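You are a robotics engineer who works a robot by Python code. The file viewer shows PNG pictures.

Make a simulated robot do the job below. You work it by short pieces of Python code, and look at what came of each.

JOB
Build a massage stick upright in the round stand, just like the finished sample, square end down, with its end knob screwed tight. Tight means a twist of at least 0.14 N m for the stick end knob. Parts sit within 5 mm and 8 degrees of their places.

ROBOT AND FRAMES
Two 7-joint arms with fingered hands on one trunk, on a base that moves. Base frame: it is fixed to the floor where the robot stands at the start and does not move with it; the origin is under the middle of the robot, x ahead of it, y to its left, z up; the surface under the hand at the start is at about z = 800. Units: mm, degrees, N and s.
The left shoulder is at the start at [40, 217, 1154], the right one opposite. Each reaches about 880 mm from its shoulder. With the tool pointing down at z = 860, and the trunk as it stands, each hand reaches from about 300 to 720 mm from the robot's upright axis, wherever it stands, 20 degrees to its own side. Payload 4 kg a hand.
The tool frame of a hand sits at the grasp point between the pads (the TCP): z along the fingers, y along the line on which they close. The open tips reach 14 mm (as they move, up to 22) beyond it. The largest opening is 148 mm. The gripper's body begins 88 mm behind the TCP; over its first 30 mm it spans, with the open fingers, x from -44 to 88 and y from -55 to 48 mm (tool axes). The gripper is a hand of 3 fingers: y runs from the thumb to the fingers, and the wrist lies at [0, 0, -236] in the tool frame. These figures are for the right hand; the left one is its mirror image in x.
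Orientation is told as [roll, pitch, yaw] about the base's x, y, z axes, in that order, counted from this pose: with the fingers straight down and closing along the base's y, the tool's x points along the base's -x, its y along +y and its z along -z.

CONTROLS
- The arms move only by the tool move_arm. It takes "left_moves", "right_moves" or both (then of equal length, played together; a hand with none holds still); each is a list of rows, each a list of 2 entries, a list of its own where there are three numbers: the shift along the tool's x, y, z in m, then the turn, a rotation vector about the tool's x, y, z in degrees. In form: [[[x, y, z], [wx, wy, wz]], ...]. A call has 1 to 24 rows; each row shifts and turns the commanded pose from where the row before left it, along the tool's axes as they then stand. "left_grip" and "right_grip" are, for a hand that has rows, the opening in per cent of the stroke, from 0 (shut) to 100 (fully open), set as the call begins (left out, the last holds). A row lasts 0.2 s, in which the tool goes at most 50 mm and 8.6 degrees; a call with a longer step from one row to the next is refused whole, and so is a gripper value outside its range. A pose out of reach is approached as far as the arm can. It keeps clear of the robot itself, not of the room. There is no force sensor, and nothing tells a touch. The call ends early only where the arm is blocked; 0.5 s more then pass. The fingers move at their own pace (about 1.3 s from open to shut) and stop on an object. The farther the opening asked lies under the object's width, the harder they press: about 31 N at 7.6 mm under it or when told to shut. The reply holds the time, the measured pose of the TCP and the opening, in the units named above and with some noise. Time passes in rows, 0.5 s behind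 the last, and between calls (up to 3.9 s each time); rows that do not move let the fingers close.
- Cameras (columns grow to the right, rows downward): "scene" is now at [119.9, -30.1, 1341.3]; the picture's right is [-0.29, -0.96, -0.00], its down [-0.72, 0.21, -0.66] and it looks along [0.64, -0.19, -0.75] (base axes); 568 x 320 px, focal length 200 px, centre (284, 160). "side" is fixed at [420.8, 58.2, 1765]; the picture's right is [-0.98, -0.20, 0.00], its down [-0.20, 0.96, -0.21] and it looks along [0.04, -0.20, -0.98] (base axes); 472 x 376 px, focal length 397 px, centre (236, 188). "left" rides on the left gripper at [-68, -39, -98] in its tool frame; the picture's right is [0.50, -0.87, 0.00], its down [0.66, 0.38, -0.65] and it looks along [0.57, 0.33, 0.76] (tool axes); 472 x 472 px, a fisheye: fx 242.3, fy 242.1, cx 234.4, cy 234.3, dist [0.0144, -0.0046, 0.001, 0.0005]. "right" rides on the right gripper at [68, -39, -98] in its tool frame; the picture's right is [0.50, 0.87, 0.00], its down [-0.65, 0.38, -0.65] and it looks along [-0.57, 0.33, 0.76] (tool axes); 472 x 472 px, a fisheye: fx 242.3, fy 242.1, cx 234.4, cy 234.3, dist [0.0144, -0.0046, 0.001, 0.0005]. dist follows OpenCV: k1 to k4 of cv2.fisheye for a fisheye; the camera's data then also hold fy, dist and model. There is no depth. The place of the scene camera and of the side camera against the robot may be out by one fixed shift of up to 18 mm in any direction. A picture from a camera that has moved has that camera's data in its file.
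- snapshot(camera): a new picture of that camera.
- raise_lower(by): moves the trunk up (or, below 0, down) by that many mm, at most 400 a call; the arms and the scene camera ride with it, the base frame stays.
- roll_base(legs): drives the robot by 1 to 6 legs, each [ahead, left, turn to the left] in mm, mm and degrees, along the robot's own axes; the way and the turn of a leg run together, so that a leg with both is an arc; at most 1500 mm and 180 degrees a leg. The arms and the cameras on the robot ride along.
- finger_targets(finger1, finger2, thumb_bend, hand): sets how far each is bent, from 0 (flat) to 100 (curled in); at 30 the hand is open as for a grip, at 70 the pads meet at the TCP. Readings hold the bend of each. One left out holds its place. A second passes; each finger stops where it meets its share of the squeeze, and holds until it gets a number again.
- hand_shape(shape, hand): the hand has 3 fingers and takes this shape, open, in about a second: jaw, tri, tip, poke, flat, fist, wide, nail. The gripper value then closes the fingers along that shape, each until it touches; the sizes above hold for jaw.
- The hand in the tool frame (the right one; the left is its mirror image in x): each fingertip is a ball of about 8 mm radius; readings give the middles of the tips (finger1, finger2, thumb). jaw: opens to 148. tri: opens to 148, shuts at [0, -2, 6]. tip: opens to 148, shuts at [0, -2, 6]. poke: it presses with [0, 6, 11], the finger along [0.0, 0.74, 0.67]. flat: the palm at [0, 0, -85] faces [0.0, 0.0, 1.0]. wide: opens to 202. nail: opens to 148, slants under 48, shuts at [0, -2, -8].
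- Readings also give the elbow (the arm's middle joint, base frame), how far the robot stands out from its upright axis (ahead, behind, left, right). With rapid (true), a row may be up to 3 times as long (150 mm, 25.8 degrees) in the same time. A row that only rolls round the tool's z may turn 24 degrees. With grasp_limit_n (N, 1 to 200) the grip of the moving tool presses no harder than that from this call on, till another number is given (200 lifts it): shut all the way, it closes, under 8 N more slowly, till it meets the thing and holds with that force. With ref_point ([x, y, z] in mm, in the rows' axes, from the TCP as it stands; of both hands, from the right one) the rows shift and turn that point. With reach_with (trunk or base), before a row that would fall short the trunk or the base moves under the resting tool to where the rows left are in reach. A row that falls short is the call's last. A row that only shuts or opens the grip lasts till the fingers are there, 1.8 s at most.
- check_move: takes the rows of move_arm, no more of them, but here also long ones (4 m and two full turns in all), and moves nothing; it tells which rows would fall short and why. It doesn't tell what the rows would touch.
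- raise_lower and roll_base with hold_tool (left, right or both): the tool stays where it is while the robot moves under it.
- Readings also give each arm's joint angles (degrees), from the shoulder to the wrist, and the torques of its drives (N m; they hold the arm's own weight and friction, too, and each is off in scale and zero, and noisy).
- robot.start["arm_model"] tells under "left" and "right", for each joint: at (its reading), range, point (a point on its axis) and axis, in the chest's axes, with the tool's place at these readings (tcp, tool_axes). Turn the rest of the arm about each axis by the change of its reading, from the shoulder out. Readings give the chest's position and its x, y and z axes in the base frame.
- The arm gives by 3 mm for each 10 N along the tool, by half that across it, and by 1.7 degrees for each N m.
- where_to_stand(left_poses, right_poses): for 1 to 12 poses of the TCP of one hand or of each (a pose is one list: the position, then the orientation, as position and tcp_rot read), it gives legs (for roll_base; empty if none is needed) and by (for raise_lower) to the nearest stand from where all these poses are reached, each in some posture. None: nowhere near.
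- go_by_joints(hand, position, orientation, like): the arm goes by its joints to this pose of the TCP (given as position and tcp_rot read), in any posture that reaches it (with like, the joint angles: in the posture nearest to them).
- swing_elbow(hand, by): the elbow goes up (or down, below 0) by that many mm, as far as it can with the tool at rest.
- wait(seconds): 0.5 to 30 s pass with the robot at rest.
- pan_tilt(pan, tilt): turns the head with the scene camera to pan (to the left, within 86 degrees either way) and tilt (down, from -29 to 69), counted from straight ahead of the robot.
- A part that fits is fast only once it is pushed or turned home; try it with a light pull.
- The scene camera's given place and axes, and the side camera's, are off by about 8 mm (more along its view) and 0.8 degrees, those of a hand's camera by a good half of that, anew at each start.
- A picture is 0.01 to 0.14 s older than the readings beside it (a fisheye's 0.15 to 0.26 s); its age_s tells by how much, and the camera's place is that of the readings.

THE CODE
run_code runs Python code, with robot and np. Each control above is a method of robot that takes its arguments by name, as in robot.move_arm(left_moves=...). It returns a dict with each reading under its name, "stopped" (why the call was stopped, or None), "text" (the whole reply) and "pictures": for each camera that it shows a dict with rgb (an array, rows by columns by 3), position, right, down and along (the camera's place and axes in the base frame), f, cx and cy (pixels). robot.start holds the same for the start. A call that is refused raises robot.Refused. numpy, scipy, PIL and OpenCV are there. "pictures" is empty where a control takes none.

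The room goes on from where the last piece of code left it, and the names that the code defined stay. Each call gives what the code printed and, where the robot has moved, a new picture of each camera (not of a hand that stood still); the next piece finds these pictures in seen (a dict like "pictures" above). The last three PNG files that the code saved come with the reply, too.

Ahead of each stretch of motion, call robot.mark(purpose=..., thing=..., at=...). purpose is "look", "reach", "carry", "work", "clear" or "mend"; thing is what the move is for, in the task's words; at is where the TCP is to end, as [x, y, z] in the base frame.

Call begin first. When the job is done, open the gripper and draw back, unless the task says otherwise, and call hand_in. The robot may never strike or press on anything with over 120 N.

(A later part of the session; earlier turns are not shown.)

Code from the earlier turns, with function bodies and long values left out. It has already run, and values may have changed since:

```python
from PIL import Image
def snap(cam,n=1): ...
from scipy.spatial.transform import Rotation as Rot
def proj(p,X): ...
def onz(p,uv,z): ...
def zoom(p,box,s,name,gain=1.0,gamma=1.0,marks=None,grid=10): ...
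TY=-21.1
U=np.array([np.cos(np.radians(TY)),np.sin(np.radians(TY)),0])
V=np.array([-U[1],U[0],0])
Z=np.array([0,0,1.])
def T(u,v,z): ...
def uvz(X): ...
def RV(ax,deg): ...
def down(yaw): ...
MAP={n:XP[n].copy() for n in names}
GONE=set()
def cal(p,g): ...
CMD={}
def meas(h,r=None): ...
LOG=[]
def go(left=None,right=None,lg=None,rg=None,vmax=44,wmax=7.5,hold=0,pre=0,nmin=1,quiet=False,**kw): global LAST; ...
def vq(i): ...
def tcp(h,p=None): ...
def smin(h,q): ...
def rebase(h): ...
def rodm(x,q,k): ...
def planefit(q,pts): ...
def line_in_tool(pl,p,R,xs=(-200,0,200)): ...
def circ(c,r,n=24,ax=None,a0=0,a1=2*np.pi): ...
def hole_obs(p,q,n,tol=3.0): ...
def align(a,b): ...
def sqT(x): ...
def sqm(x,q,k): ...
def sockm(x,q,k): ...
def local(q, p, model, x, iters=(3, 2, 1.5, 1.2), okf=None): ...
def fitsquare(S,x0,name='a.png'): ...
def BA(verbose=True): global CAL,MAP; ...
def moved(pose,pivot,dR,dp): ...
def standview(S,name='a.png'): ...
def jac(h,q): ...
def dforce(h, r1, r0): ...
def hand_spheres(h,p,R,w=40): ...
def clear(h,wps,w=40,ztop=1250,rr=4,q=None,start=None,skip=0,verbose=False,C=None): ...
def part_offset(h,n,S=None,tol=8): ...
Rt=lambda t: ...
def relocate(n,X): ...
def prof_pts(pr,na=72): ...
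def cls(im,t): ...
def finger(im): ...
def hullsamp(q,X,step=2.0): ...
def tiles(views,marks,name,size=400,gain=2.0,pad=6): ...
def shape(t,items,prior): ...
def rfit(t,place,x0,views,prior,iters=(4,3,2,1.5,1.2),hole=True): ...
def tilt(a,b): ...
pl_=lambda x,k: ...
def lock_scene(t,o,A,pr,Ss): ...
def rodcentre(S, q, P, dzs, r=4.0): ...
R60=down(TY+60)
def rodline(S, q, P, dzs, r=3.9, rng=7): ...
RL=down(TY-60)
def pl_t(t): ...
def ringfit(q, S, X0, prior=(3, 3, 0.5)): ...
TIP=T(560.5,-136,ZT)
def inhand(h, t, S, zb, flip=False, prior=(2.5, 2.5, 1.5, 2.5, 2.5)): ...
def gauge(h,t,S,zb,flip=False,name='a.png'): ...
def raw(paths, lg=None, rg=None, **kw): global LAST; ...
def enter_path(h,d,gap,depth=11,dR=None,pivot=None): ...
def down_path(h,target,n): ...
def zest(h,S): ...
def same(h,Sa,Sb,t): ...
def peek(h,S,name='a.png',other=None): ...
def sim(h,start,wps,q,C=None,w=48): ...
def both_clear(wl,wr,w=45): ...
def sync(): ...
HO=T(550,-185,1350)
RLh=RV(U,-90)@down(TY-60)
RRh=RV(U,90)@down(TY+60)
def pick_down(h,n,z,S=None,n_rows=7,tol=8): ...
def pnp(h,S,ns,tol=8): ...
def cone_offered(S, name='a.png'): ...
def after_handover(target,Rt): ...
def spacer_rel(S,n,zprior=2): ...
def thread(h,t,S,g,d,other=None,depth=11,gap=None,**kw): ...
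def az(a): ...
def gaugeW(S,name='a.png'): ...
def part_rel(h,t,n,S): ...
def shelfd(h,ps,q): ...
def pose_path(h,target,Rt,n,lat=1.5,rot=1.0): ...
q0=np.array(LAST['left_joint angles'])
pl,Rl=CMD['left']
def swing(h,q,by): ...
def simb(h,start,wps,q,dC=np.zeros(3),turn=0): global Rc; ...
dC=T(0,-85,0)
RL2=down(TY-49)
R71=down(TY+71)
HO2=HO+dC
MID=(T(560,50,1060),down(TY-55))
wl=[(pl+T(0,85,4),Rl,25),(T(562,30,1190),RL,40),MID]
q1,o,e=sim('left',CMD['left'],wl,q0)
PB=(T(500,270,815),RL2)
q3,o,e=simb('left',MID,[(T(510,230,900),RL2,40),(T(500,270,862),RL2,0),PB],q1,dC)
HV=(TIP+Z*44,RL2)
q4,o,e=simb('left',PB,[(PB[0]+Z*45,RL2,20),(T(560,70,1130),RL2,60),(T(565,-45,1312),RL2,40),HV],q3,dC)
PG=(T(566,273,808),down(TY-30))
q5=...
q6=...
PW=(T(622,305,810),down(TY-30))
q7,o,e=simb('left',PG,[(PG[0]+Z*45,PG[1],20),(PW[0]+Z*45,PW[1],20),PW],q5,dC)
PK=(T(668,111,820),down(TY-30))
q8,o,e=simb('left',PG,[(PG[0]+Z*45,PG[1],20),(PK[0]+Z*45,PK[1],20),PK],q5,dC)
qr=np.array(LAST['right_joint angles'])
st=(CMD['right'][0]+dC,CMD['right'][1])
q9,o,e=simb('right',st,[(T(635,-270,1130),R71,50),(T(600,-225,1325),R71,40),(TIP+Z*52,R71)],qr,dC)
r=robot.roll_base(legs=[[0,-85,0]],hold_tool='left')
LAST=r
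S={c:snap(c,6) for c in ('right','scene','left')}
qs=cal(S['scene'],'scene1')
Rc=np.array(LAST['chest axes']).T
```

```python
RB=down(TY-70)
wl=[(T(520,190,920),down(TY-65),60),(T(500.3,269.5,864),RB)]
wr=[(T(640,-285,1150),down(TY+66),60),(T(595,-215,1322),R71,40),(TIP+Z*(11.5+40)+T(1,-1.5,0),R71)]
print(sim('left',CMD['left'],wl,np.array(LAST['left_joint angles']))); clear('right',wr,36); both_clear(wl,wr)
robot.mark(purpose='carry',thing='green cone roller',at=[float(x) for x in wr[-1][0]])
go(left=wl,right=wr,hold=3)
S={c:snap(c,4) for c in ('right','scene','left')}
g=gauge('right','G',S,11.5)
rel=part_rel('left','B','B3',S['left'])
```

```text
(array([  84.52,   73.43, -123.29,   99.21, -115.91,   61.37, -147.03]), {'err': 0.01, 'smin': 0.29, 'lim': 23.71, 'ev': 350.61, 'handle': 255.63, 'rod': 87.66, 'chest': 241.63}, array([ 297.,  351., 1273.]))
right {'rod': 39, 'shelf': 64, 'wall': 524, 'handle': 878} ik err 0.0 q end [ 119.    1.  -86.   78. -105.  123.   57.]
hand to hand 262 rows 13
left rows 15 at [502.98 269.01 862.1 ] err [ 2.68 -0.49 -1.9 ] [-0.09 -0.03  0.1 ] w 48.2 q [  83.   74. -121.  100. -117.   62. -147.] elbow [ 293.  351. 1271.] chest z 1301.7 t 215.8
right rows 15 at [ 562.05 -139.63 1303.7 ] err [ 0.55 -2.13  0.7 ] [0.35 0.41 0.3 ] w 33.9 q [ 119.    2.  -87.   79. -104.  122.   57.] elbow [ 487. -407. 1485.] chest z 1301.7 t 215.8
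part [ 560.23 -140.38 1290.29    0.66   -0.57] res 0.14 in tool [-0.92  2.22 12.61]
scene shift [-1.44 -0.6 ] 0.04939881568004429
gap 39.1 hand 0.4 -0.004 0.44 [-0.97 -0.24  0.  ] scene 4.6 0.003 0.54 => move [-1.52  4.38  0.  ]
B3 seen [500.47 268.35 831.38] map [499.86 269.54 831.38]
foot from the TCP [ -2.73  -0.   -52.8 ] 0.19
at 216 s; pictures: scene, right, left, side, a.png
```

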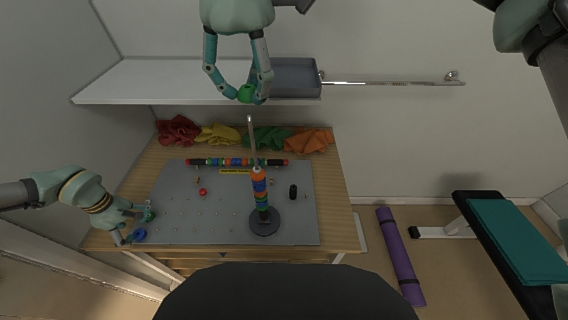

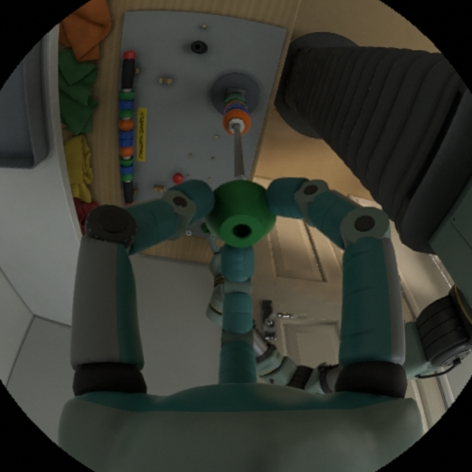

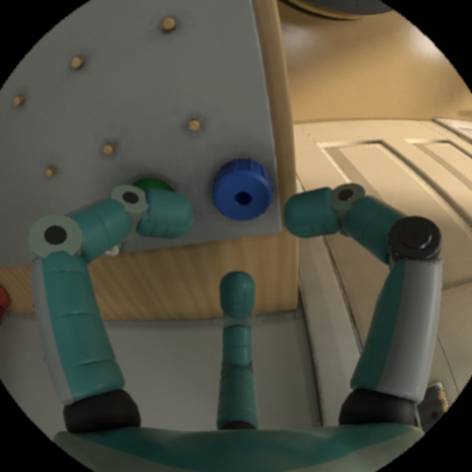

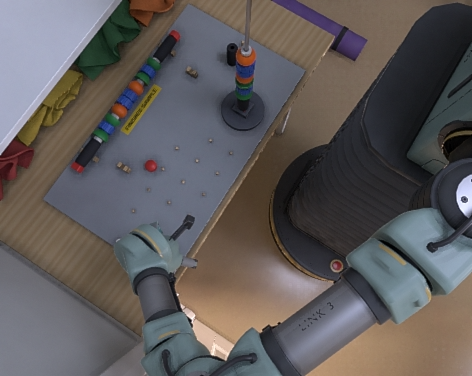

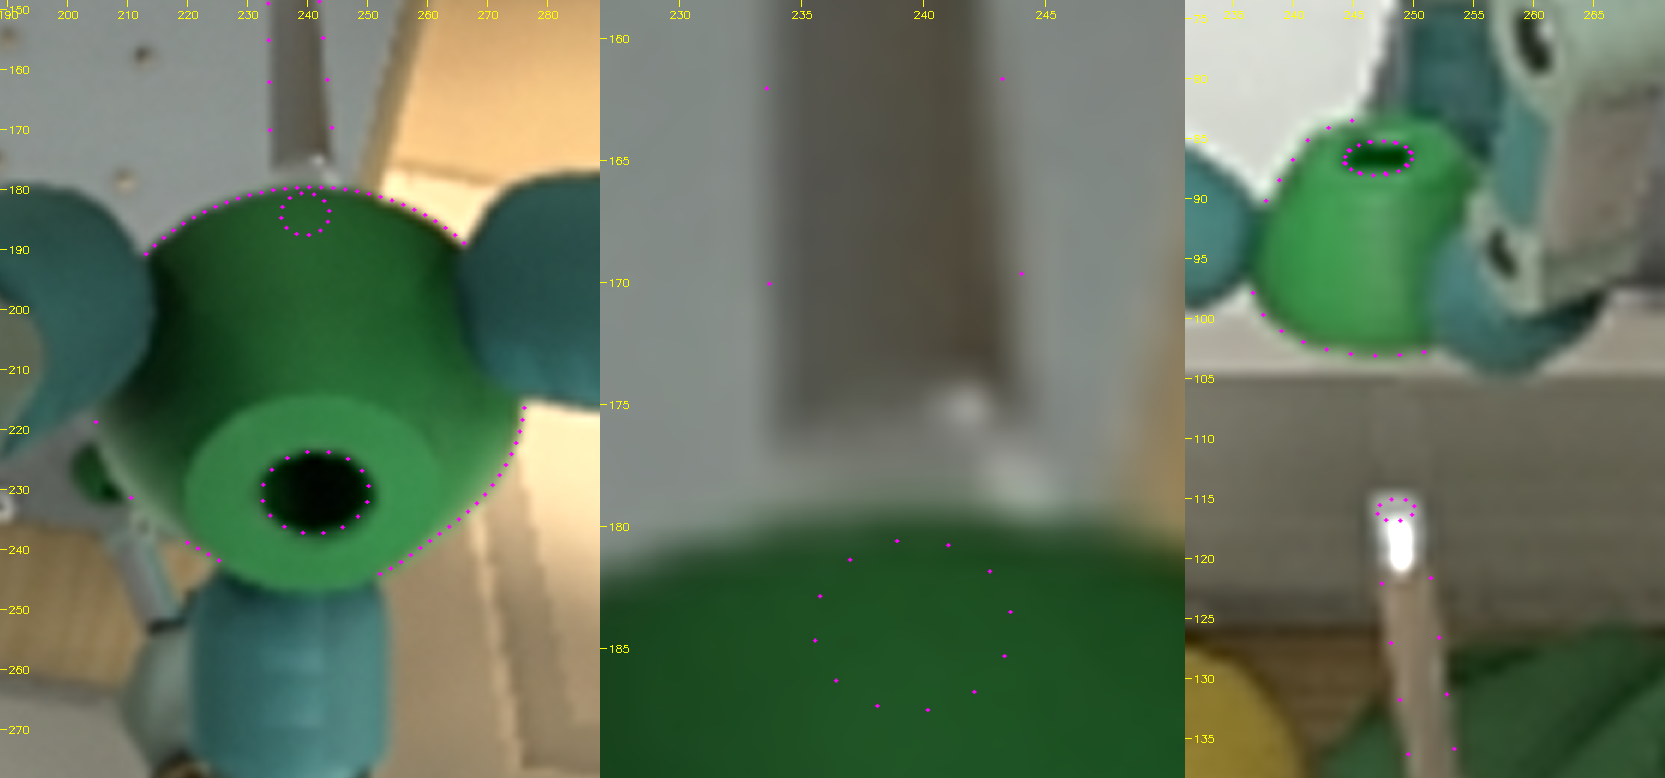

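```python
tg=CMD['left'][0]+T(-2.3,-0.6,-47.5)
S2,sh=thread('right','G',S,g,T(-1.5,4.5,0),other=('left',tg))
rel=part_rel('left','B','B3',S2['left'])
```

```text
right at [ 561.29 -136.27 1253.6 ] err [ 1.29 -3.27  0.7 ] w 34.7 q [ 113.    2.  -86.   85. -107.  119.   64.] elbow [ 504. -410. 1448.] t 218.3
left at [501.69 268.19 813.8 ] err [ 3.69 -0.71 -2.7 ] w 48.2 q [  77.   70. -123.   94. -114.   52. -144.] elbow [ 315.  341. 1249.] t 218.3
part shift in picture [-0.8  0.8] 3502 3537
B3 seen [499.94 268.14 831.38] map [499.86 269.54 831.38]
foot from the TCP [-1.29  1.42 -4.35] 0.17
at 218 s; pictures: scene, right, left, side, a.png
```

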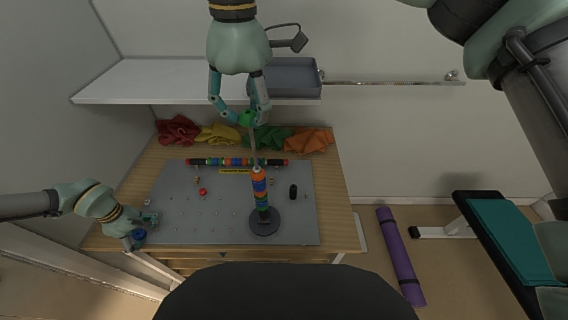

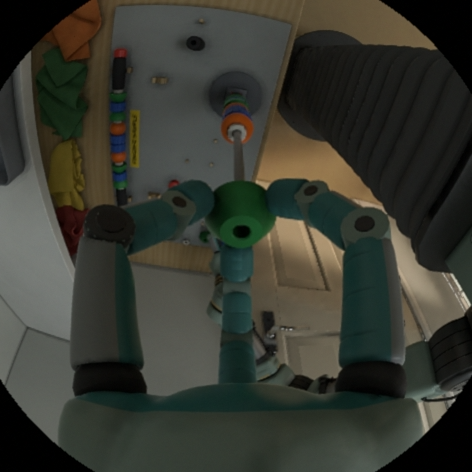

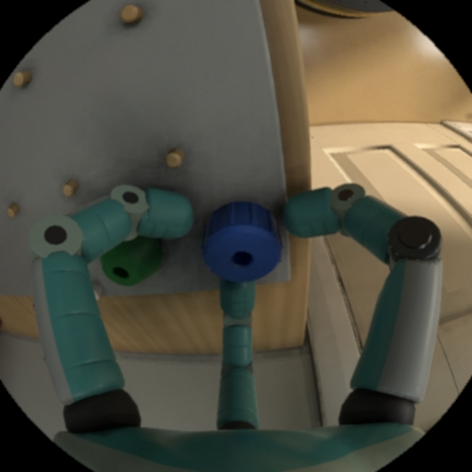

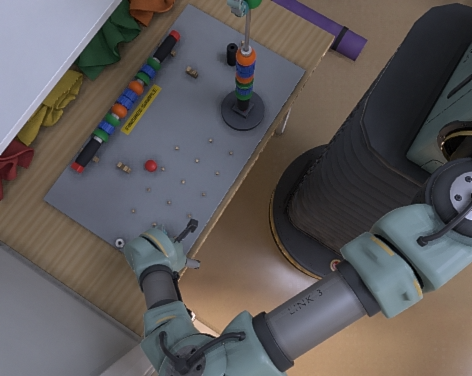

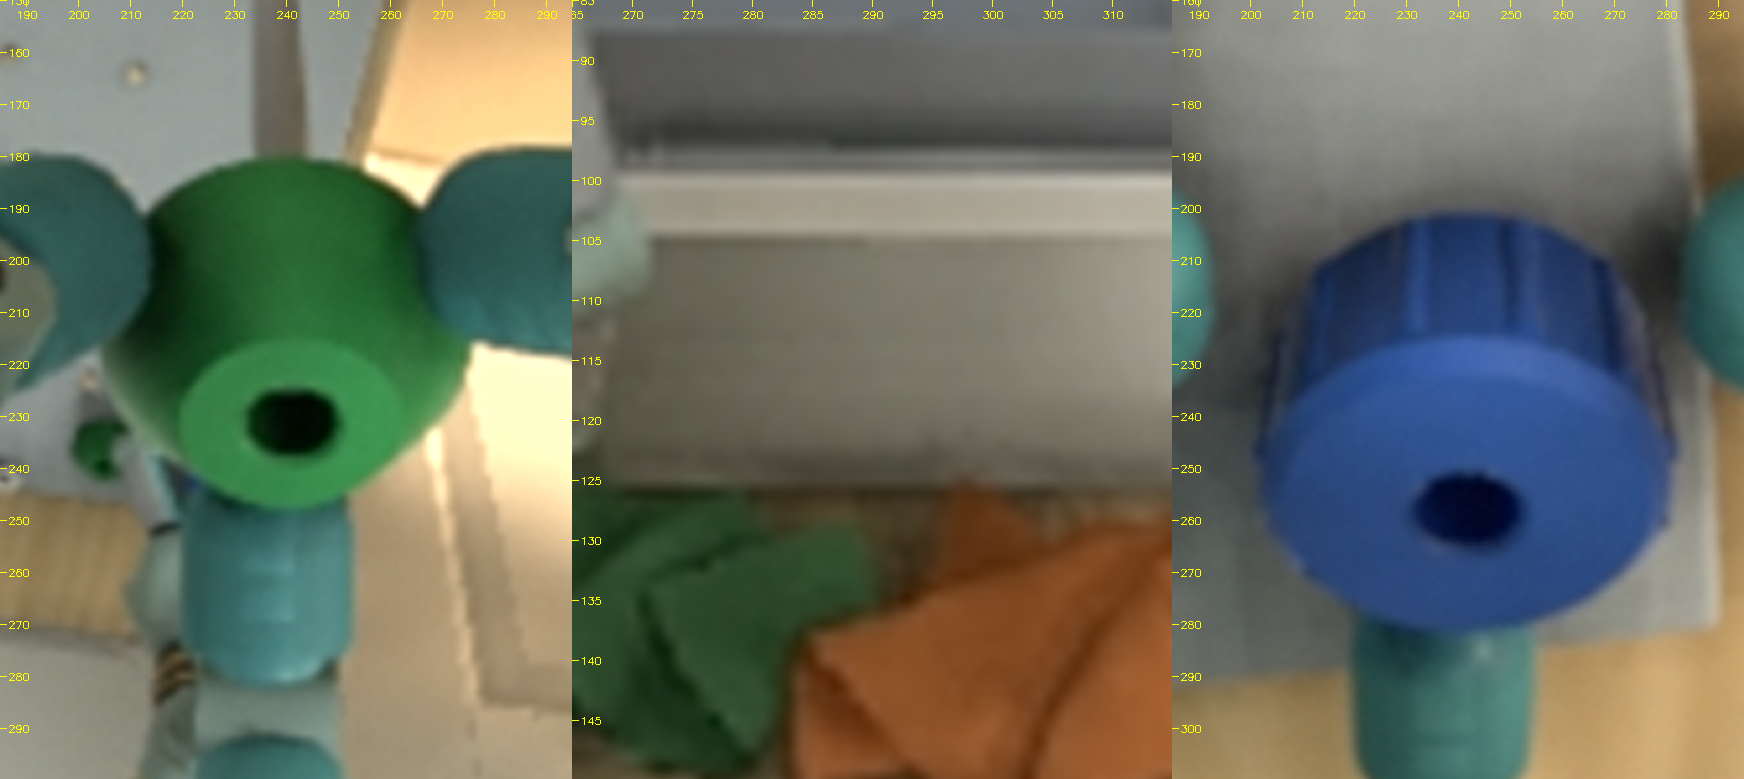

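```python
def peek(h,S,name='a.png',other=None):
    a=zoom(S[h],(185,150,295,300),5.2,None,1.8,.9); b=zoom(S['scene'],(224,88,274,153),12,None,1.6,.9,grid=5); L=[a[:779],b[:779]]
    if other: L.append(zoom(S[other],(185,160,295,310),5.2,None,1.8,.9)[:779])
    Image.fromarray(np.hstack(L)).save(name)
peek('right',S2)
inhand('right','G',S2['right'],12.5)
q=cal(S2['right'],'right'); p,R=tcp('right',S2['right'])
x,pr,mk=inhand('right','G',S2['right'],12.5); o=T(*x[:3])
print(rodline(S2['right'],q,o,np.arange(30,150,5.))[:4])
```

```text
part [ 558.41 -133.96 1240.89    0.     -0.78] res 0.12 in tool [-1.12  2.15 12.44]
part [ 558.41 -133.96 1240.89    0.     -0.78] res 0.12 in tool [-1.12  2.15 12.44]
(np.float64(0.19999999999997442), np.float64(0.0030000000000000304), np.float32(0.6019134), array([-0.99,  0.12,  0.  ]))
at 218 s; pictures: a.png
```

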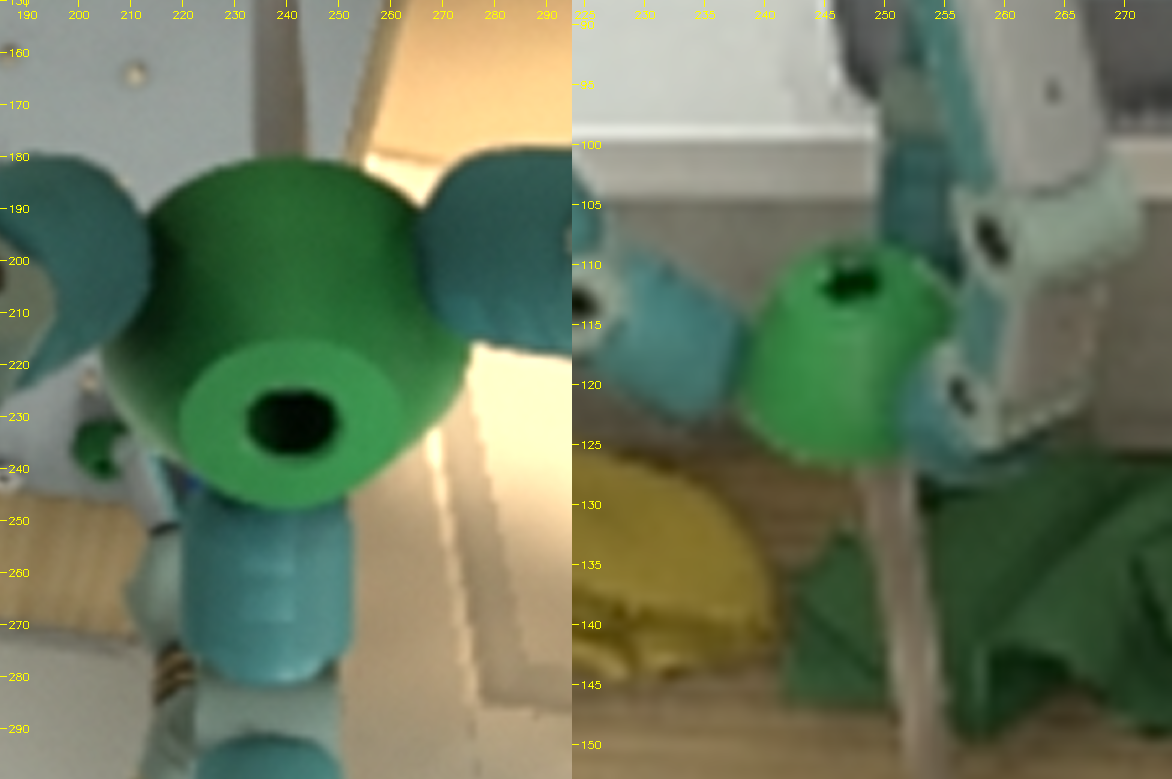

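```python
pl,Rl=CMD['left']; pr,Rr=CMD['right']
zs=[5,14,26,38,46,50,50]
raw({'right':[(pr-V*0.7-Z*z,Rr) for z in zs],'left':[(pl+T(-1.3,0.6,0.8),Rl)]*len(zs)},lg=0,grasp_limit_n=7)
S3={c:snap(c,3) for c in ('right','scene','left')}; peek('right',S3,other='left')
rel=part_rel('left','B','B3',S3['left']); print(LAST['left_fingertips'])
```

```text
right at [ 560.1  -135.13 1203.6 ] err [ 0.1  -1.43  0.7 ] w 34.7 q [ 108.    3.  -87.   90. -110.  114.   69.] elbow [ 517. -417. 1414.] t 220.0
left at [499.55 267.9  815.1 ] err [ 2.85 -1.6  -2.2 ] w 31.7 q [  77.   70. -123.   95. -115.   52. -143.] elbow [ 315.  339. 1252.] t 220.0
B3 seen [499.76 269.08 831.38] map [499.86 269.54 831.38]
foot from the TCP [-0.2   2.05 -5.09] 0.19
[[-20.3, 10.8, -8.1], [19.9, 10.4, -9.5], [0.5, -23.8, -8.5]]
at 220 s; pictures: scene, right, left, side, a.png
```

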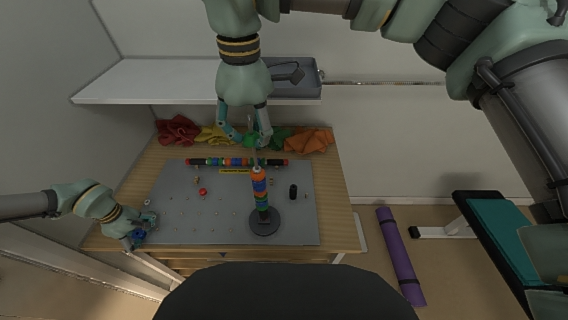

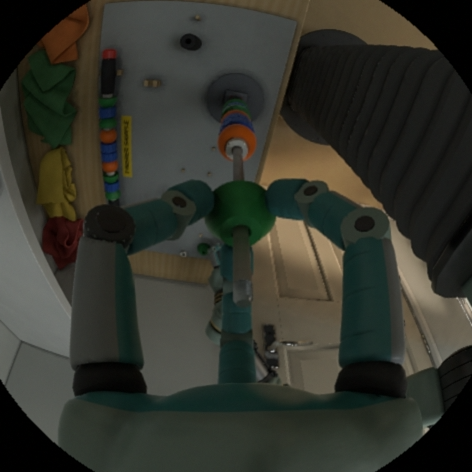

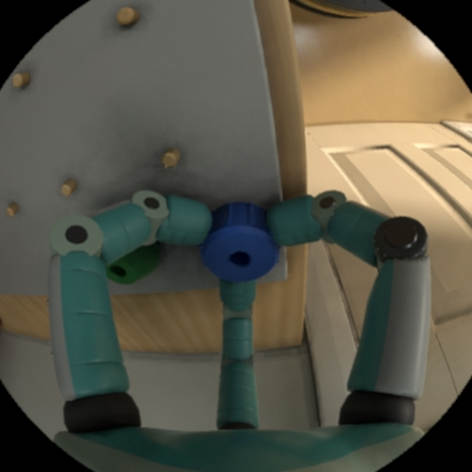

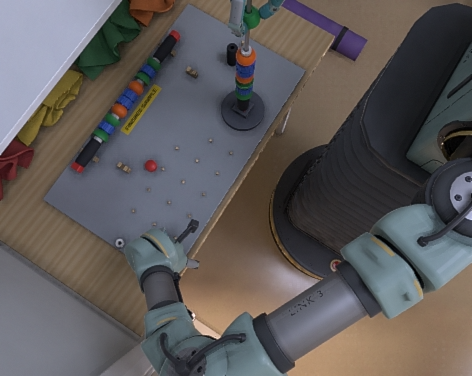

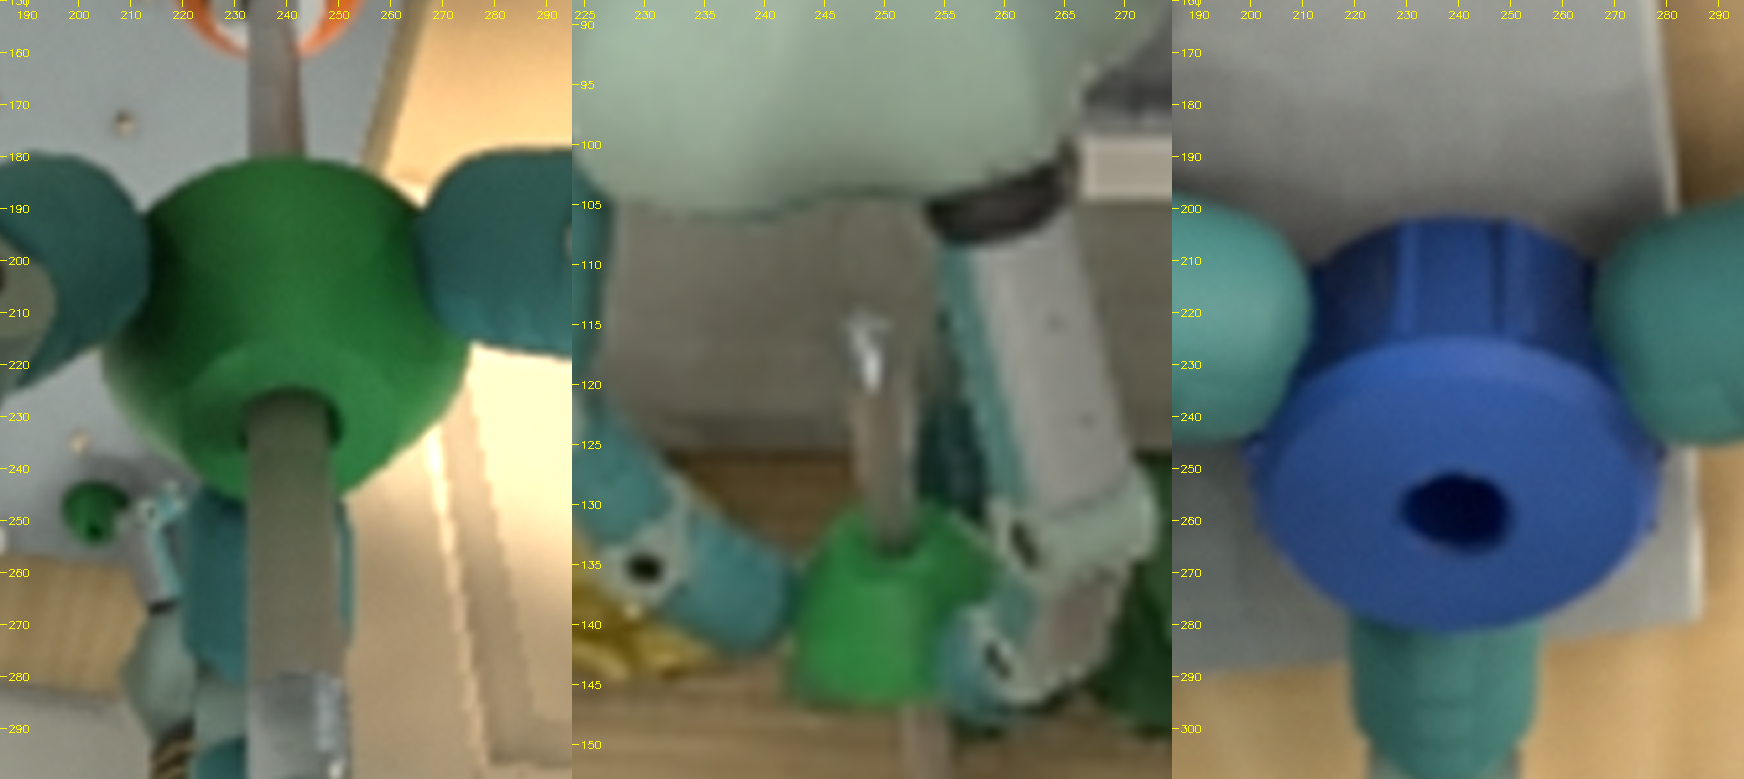

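```python
robot.mark(purpose='clear',thing='green cone roller',at=[float(x) for x in CMD['right'][0]])
raw({'right':[CMD['right']]*2},rg=38)
S4=snap('scene',3); zoom(S4,(215,100,305,240),6,'a.png',1.5,.9)
HO2=T(550,-266,1350)
pl,Rl=CMD['left']; pr,Rr=CMD['right']
wl=[(pl+Z*45,Rl,20),(T(555,90,1100),down(TY-58),70),(T(565,-35,1312),RL2,40),(TIP+Z*(5+40)+T(0,-1.5,0),RL2)]
wr=[(pr+Z*88,Rr,25),(T(555,-240,1335),RV(U,45)@R60,40),(HO2-V*50,RRh)]
print(sim('left',CMD['left'],wl,np.array(LAST['left_joint angles']))); print(sim('right',CMD['right'],wr,np.array(LAST['right_joint angles']),w=55)); clear('right',wr,55); clear('left',wl,33); both_clear(wl,wr)
```

```text
right at [ 560.06 -135.03 1203.9 ] err [ 0.06 -1.33  1.  ] w 56.5 q [ 108.    3.  -87.   90. -110.  114.   69.] elbow [ 519. -418. 1416.] t 221.4
(array([ 124.54,   22.13,  -95.94,   96.75,  -95.69,  115.04, -103.17]), {'err': 0.02, 'smin': 0.27, 'lim': 23.35, 'ev': 353.75, 'handle': 245.14, 'rod': 35.73, 'chest': 240.73}, array([ 460.,  121., 1497.]))
(array([ 50.5 ,  46.05, -19.83, 114.84, -68.55,  69.06,  66.13]), {'err': 0.02, 'smin': 0.34, 'lim': 24.76, 'ev': -403.61, 'handle': 927.47, 'rod': 21.04, 'chest': 334.51}, array([ 390., -679., 1160.]))
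right {'rod': 21, 'shelf': 169, 'wall': 516, 'handle': 863} ik err 0.0 q end [ 50.  46. -20. 115. -69.  69.  66.]
left {'rod': 34, 'shelf': 172, 'wall': 39, 'handle': 181} ik err 0.0 q end [ 125.   22.  -96.   97.  -96.  115. -103.]
hand to hand 63 rows 18
at 221 s; pictures: scene, right, side, a.png
```

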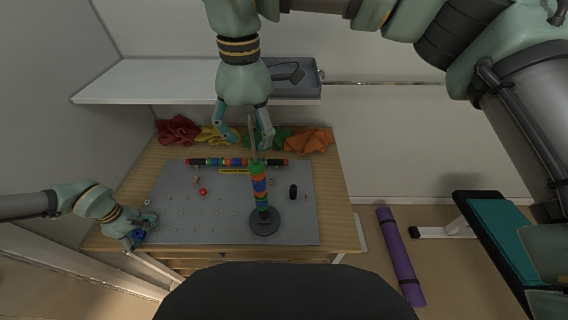

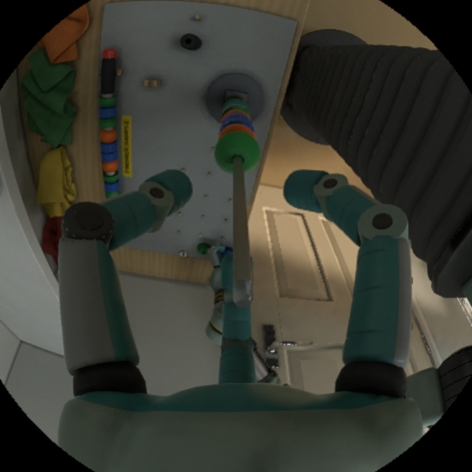

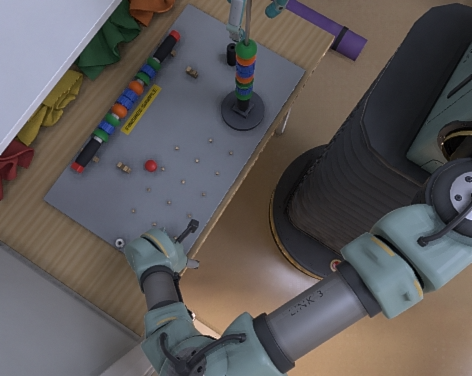

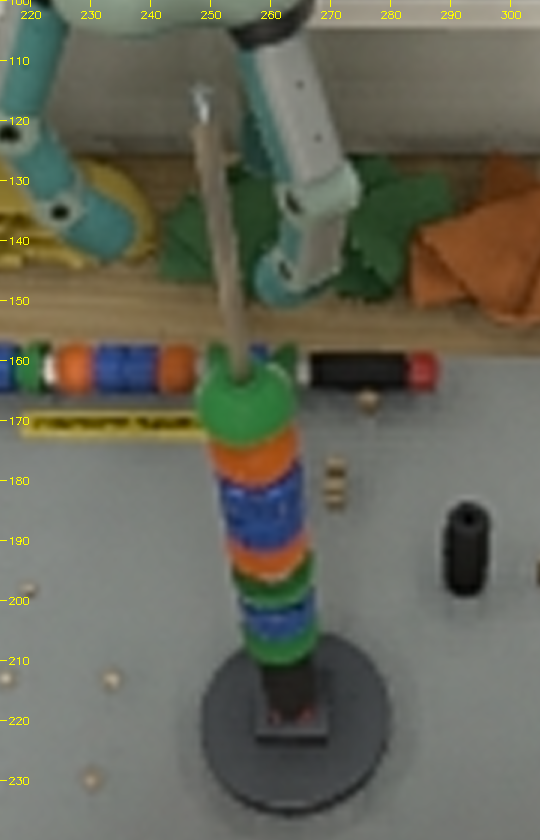

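```python
robot.mark(purpose='carry',thing='blue roller',at=[float(x) for x in wl[-1][0]])
go(left=wl,right=wr,hold=3)
S={c:snap(c,4) for c in ('right','scene','left')}
g=gauge('left','B',S,5)
GONE|={'W3','G4','B3'}
```

```text
left rows 21 at [ 559.56 -136.51 1294.3 ] err [-0.94  0.99 -2.2 ] [ 0.04 -0.36 -0.4 ] w 31.4 q [ 124.   24.  -94.   99.  -97.  116. -102.] elbow [ 459.  124. 1498.] chest z 1302.6 t 226.8
right rows 21 at [ 551.78 -316.91 1349.8 ] err [ 1.78 -0.91 -0.2 ] [0.15 0.2  0.06] w 56.5 q [ 51.  46. -20. 116. -70.  68.  68.] elbow [ 390. -683. 1158.] chest z 1302.6 t 226.8
part [ 559.23 -135.04 1288.71    0.72   -1.43] res 0.17 in tool [1.86 0.23 5.03]
scene shift [ 0.39 -1.56] 0.05512554519105034
gap 38.3 hand -1.8 0.0 0.39 [-0.98 -0.21  0.  ] scene 1.1 0.004 0.48 => move [1.52 1.48 0.  ]
at 227 s; pictures: scene, right, left, side, a.png
```

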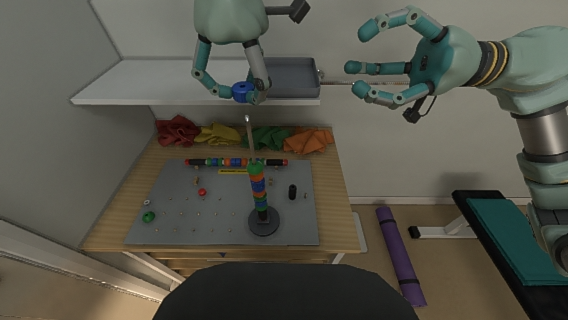

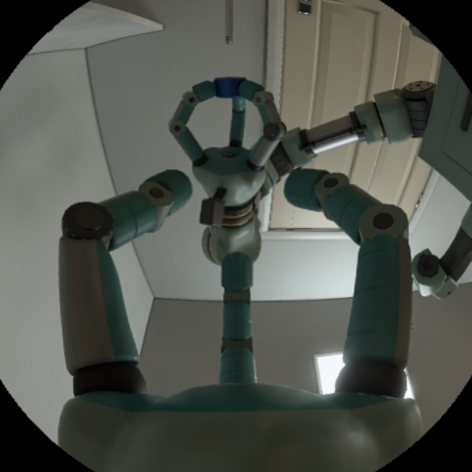

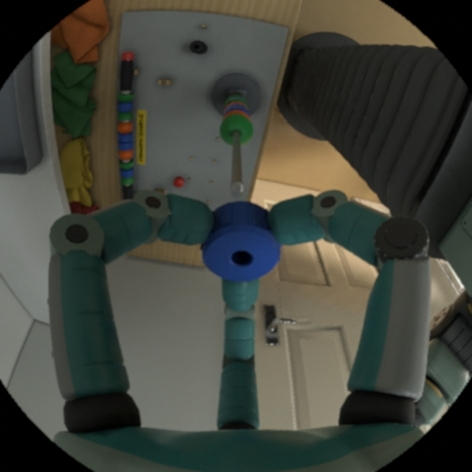

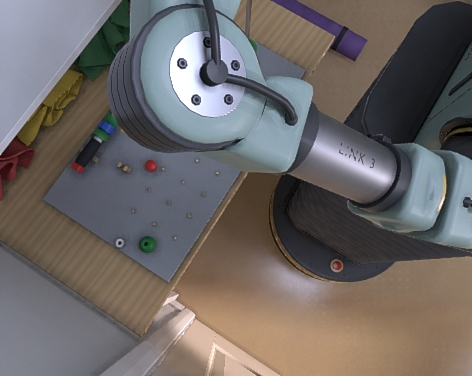

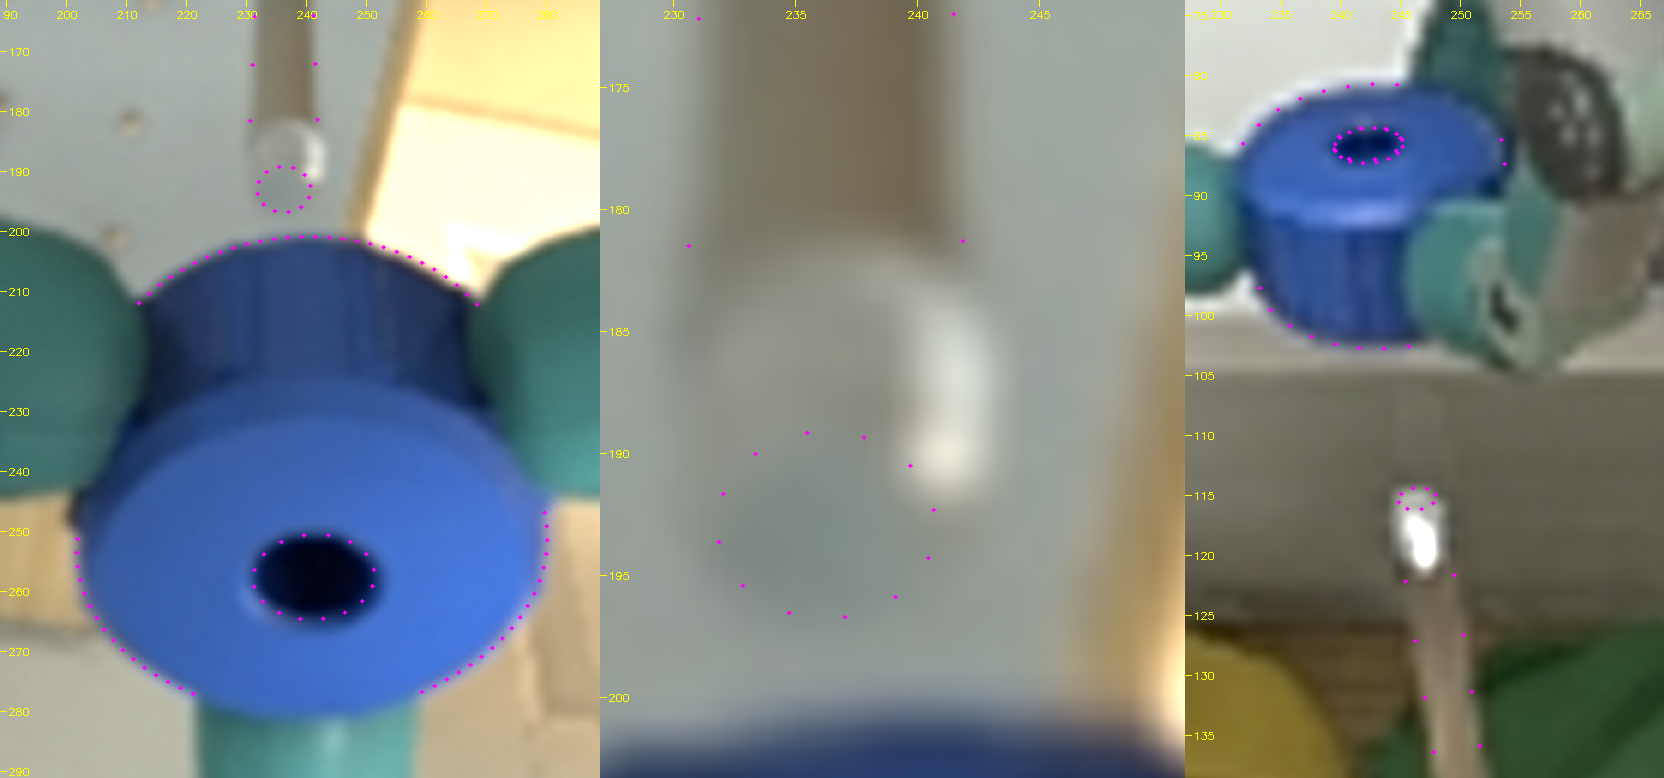

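```python
S2,sh=thread('left','B',S,g,T(1.5,1.1,0))
zoom(S2['right'],(195,25,265,105),10,'b.png',1.8,.9);
```

```text
left at [ 561.31 -136.59 1247.8 ] err [-0.69 -0.19  0.61] w 31.3 q [119.  25. -95. 104. -99. 111. -97.] elbow [ 474.  130. 1465.] t 229.1
part shift in picture [-0.4 -0.4] 4458 4501
at 229 s; pictures: scene, left, side, a.png, b.png
```

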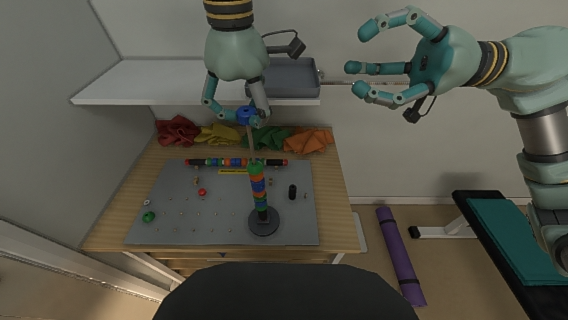

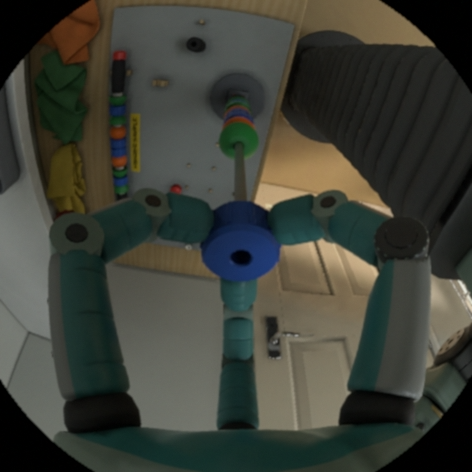

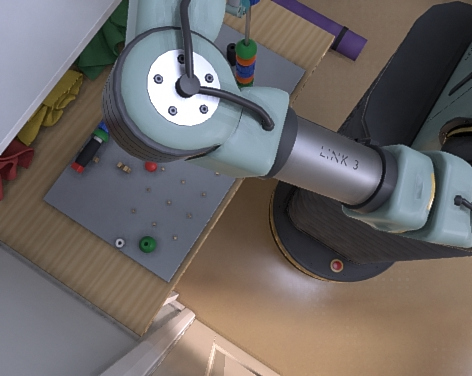

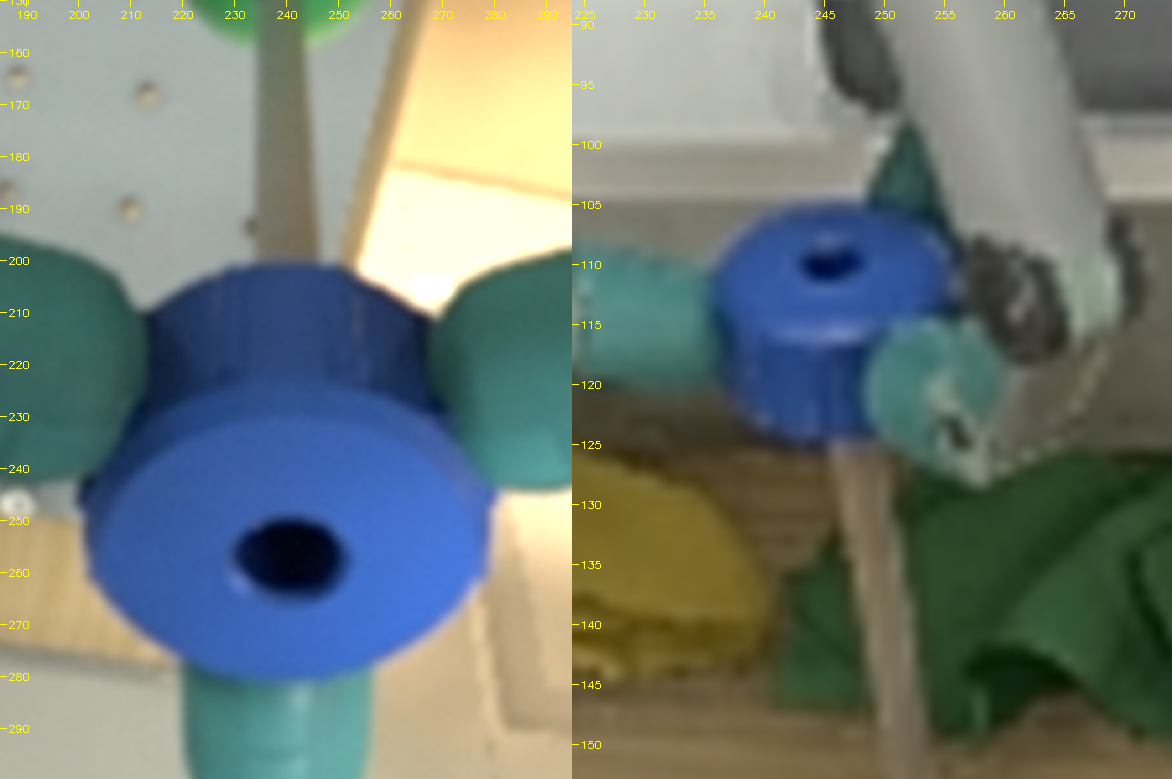

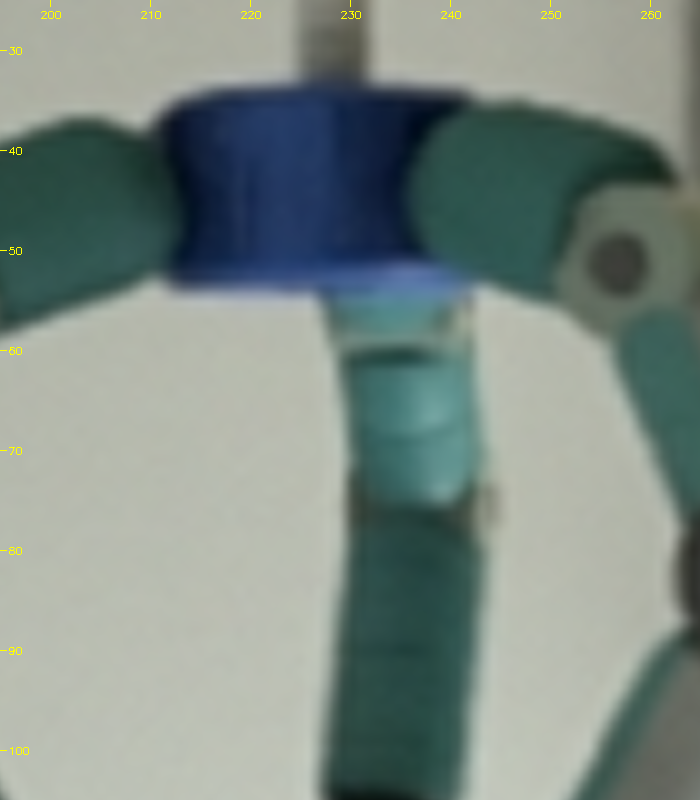

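```python
pl,Rl=CMD['left']
raw({'left':[(pl-Z*z,Rl) for z in (5,14,25,35,41)]})
robot.mark(purpose='clear',thing='blue roller',at=[float(x) for x in CMD['left'][0]])
raw({'left':[CMD['left']]*2},lg=32.3)
S4=snap('scene',3); zoom(S4,(215,100,305,240),6,'b.png',1.5,.9)
pl,Rl=CMD['left']
wl=[(pl+az(101)*88+Z*4,Rl,25),(T(550,70,1130),RL2,60),(T(566,255,890),RL2,25),(T(566.3,272.5,858),RL2)]
print(sim('left',CMD['left'],wl,np.array(LAST['left_joint angles']))); clear('left',wl,48)
```

```text
left at [ 559.73 -136.66 1205.  ] err [-2.27 -0.26 -1.19] w 31.2 q [ 114.   25.  -96.  108. -102.  106.  -92.] elbow [ 483.  134. 1444.] t 230.7
left at [ 559.76 -136.76 1205.1 ] err [-2.24 -0.36 -1.09] w 47.7 q [ 114.   25.  -96.  108. -102.  106.  -92.] elbow [ 482.  134. 1440.] t 231.8
(array([  79.28,   64.52, -115.6 ,   83.42, -108.45,   63.84, -135.93]), {'err': 0.02, 'smin': 0.28, 'lim': 26.25, 'ev': 330.45, 'handle': 246.44, 'rod': 13.17, 'chest': 280.96}, array([ 344.,  323., 1255.]))
left {'rod': 13, 'shelf': 161, 'wall': 63, 'handle': 182} ik err 0.0 q end [  79.   65. -116.   83. -108.   64. -136.]
at 232 s; pictures: scene, left, side, b.png
```

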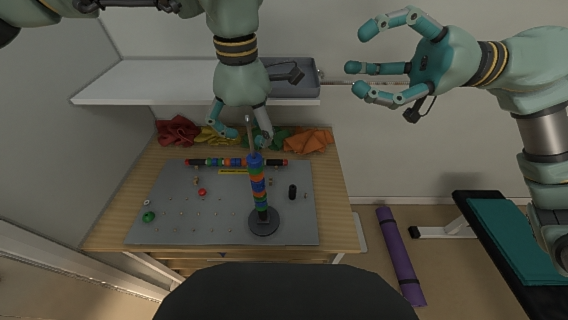

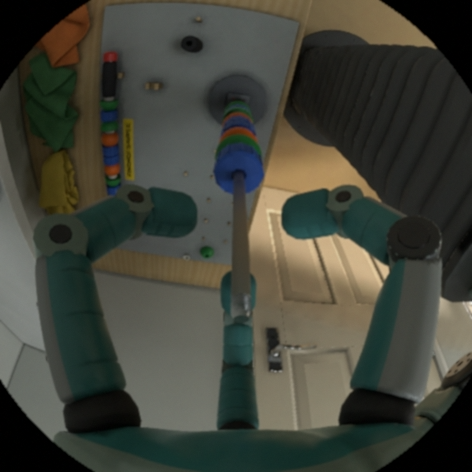

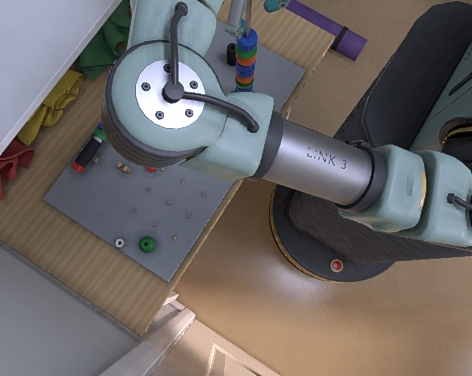

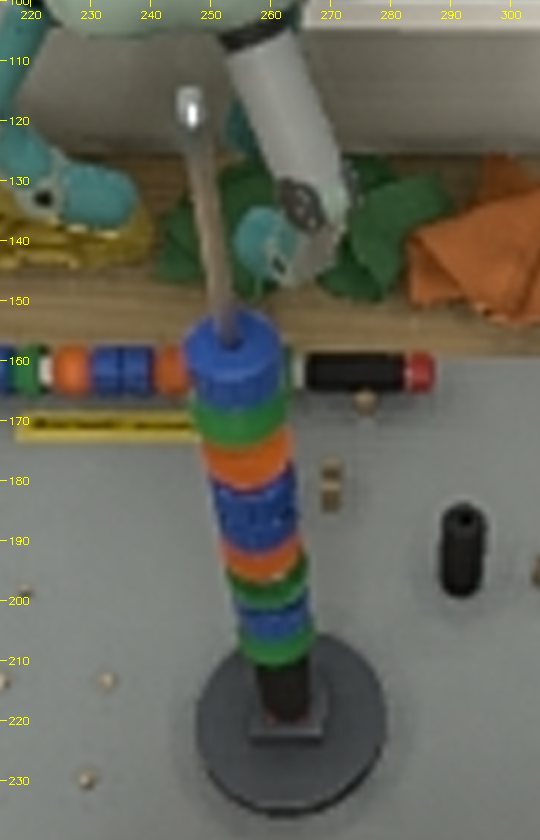

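```python
robot.mark(purpose='reach',thing='green cone roller',at=[float(x) for x in T(566,273,808)])
go(left=wl,hold=2,vmax=42)
S=snap('left',4); rel=part_rel('left','G','G1',S)
```

```text
left rows 18 at [567.58 272.71 855.  ] err [ 1.28  0.21 -3.  ] [-0.09 -0.21 -0.3 ] w 48.0 q [  79.   65. -116.   85. -109.   63. -135.] elbow [ 343.  325. 1255.] chest z 1302.9 t 236.4
G1 seen [566.79 272.77 829.57] map [566.34 273.05 829.57]
foot from the TCP [ -1.17   0.54 -44.37] 0.12
at 236 s; pictures: scene, left, side
```

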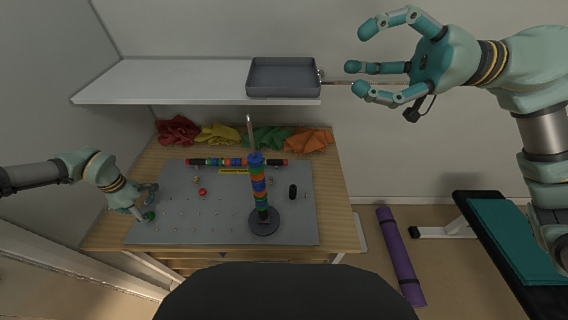

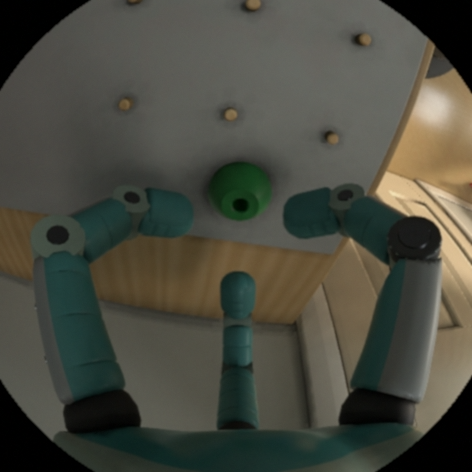

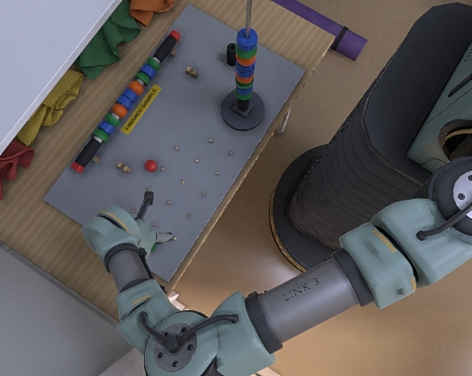

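```python
tg=CMD['left'][0]+T(-1.1,-0.1,-44.6)
raw({'left':down_path('left',tg,6)+[(tg,RL2)]})
S=snap('left',4); rel=part_rel('left','G','G1',S); print(LAST['left_fingertips'])
zoom(S,(170,160,310,300),6,'a.png',1.8,.9);
```

```text
left at [568.43 272.72 811.5 ] err [ 3.23  0.32 -1.9 ] w 48.0 q [  73.   62. -114.   79. -107.   57. -135.] elbow [ 355.  316. 1230.] t 238.0
G1 seen [567.58 269.51 829.57] map [566.34 273.05 829.57]
foot from the TCP [-0.82  0.57 -3.65] 0.18
[[-26.8, 16.1, -8.6], [28.0, 15.6, -8.3], [0.1, -32.4, -8.2]]
at 238 s; pictures: scene, left, side, a.png
```

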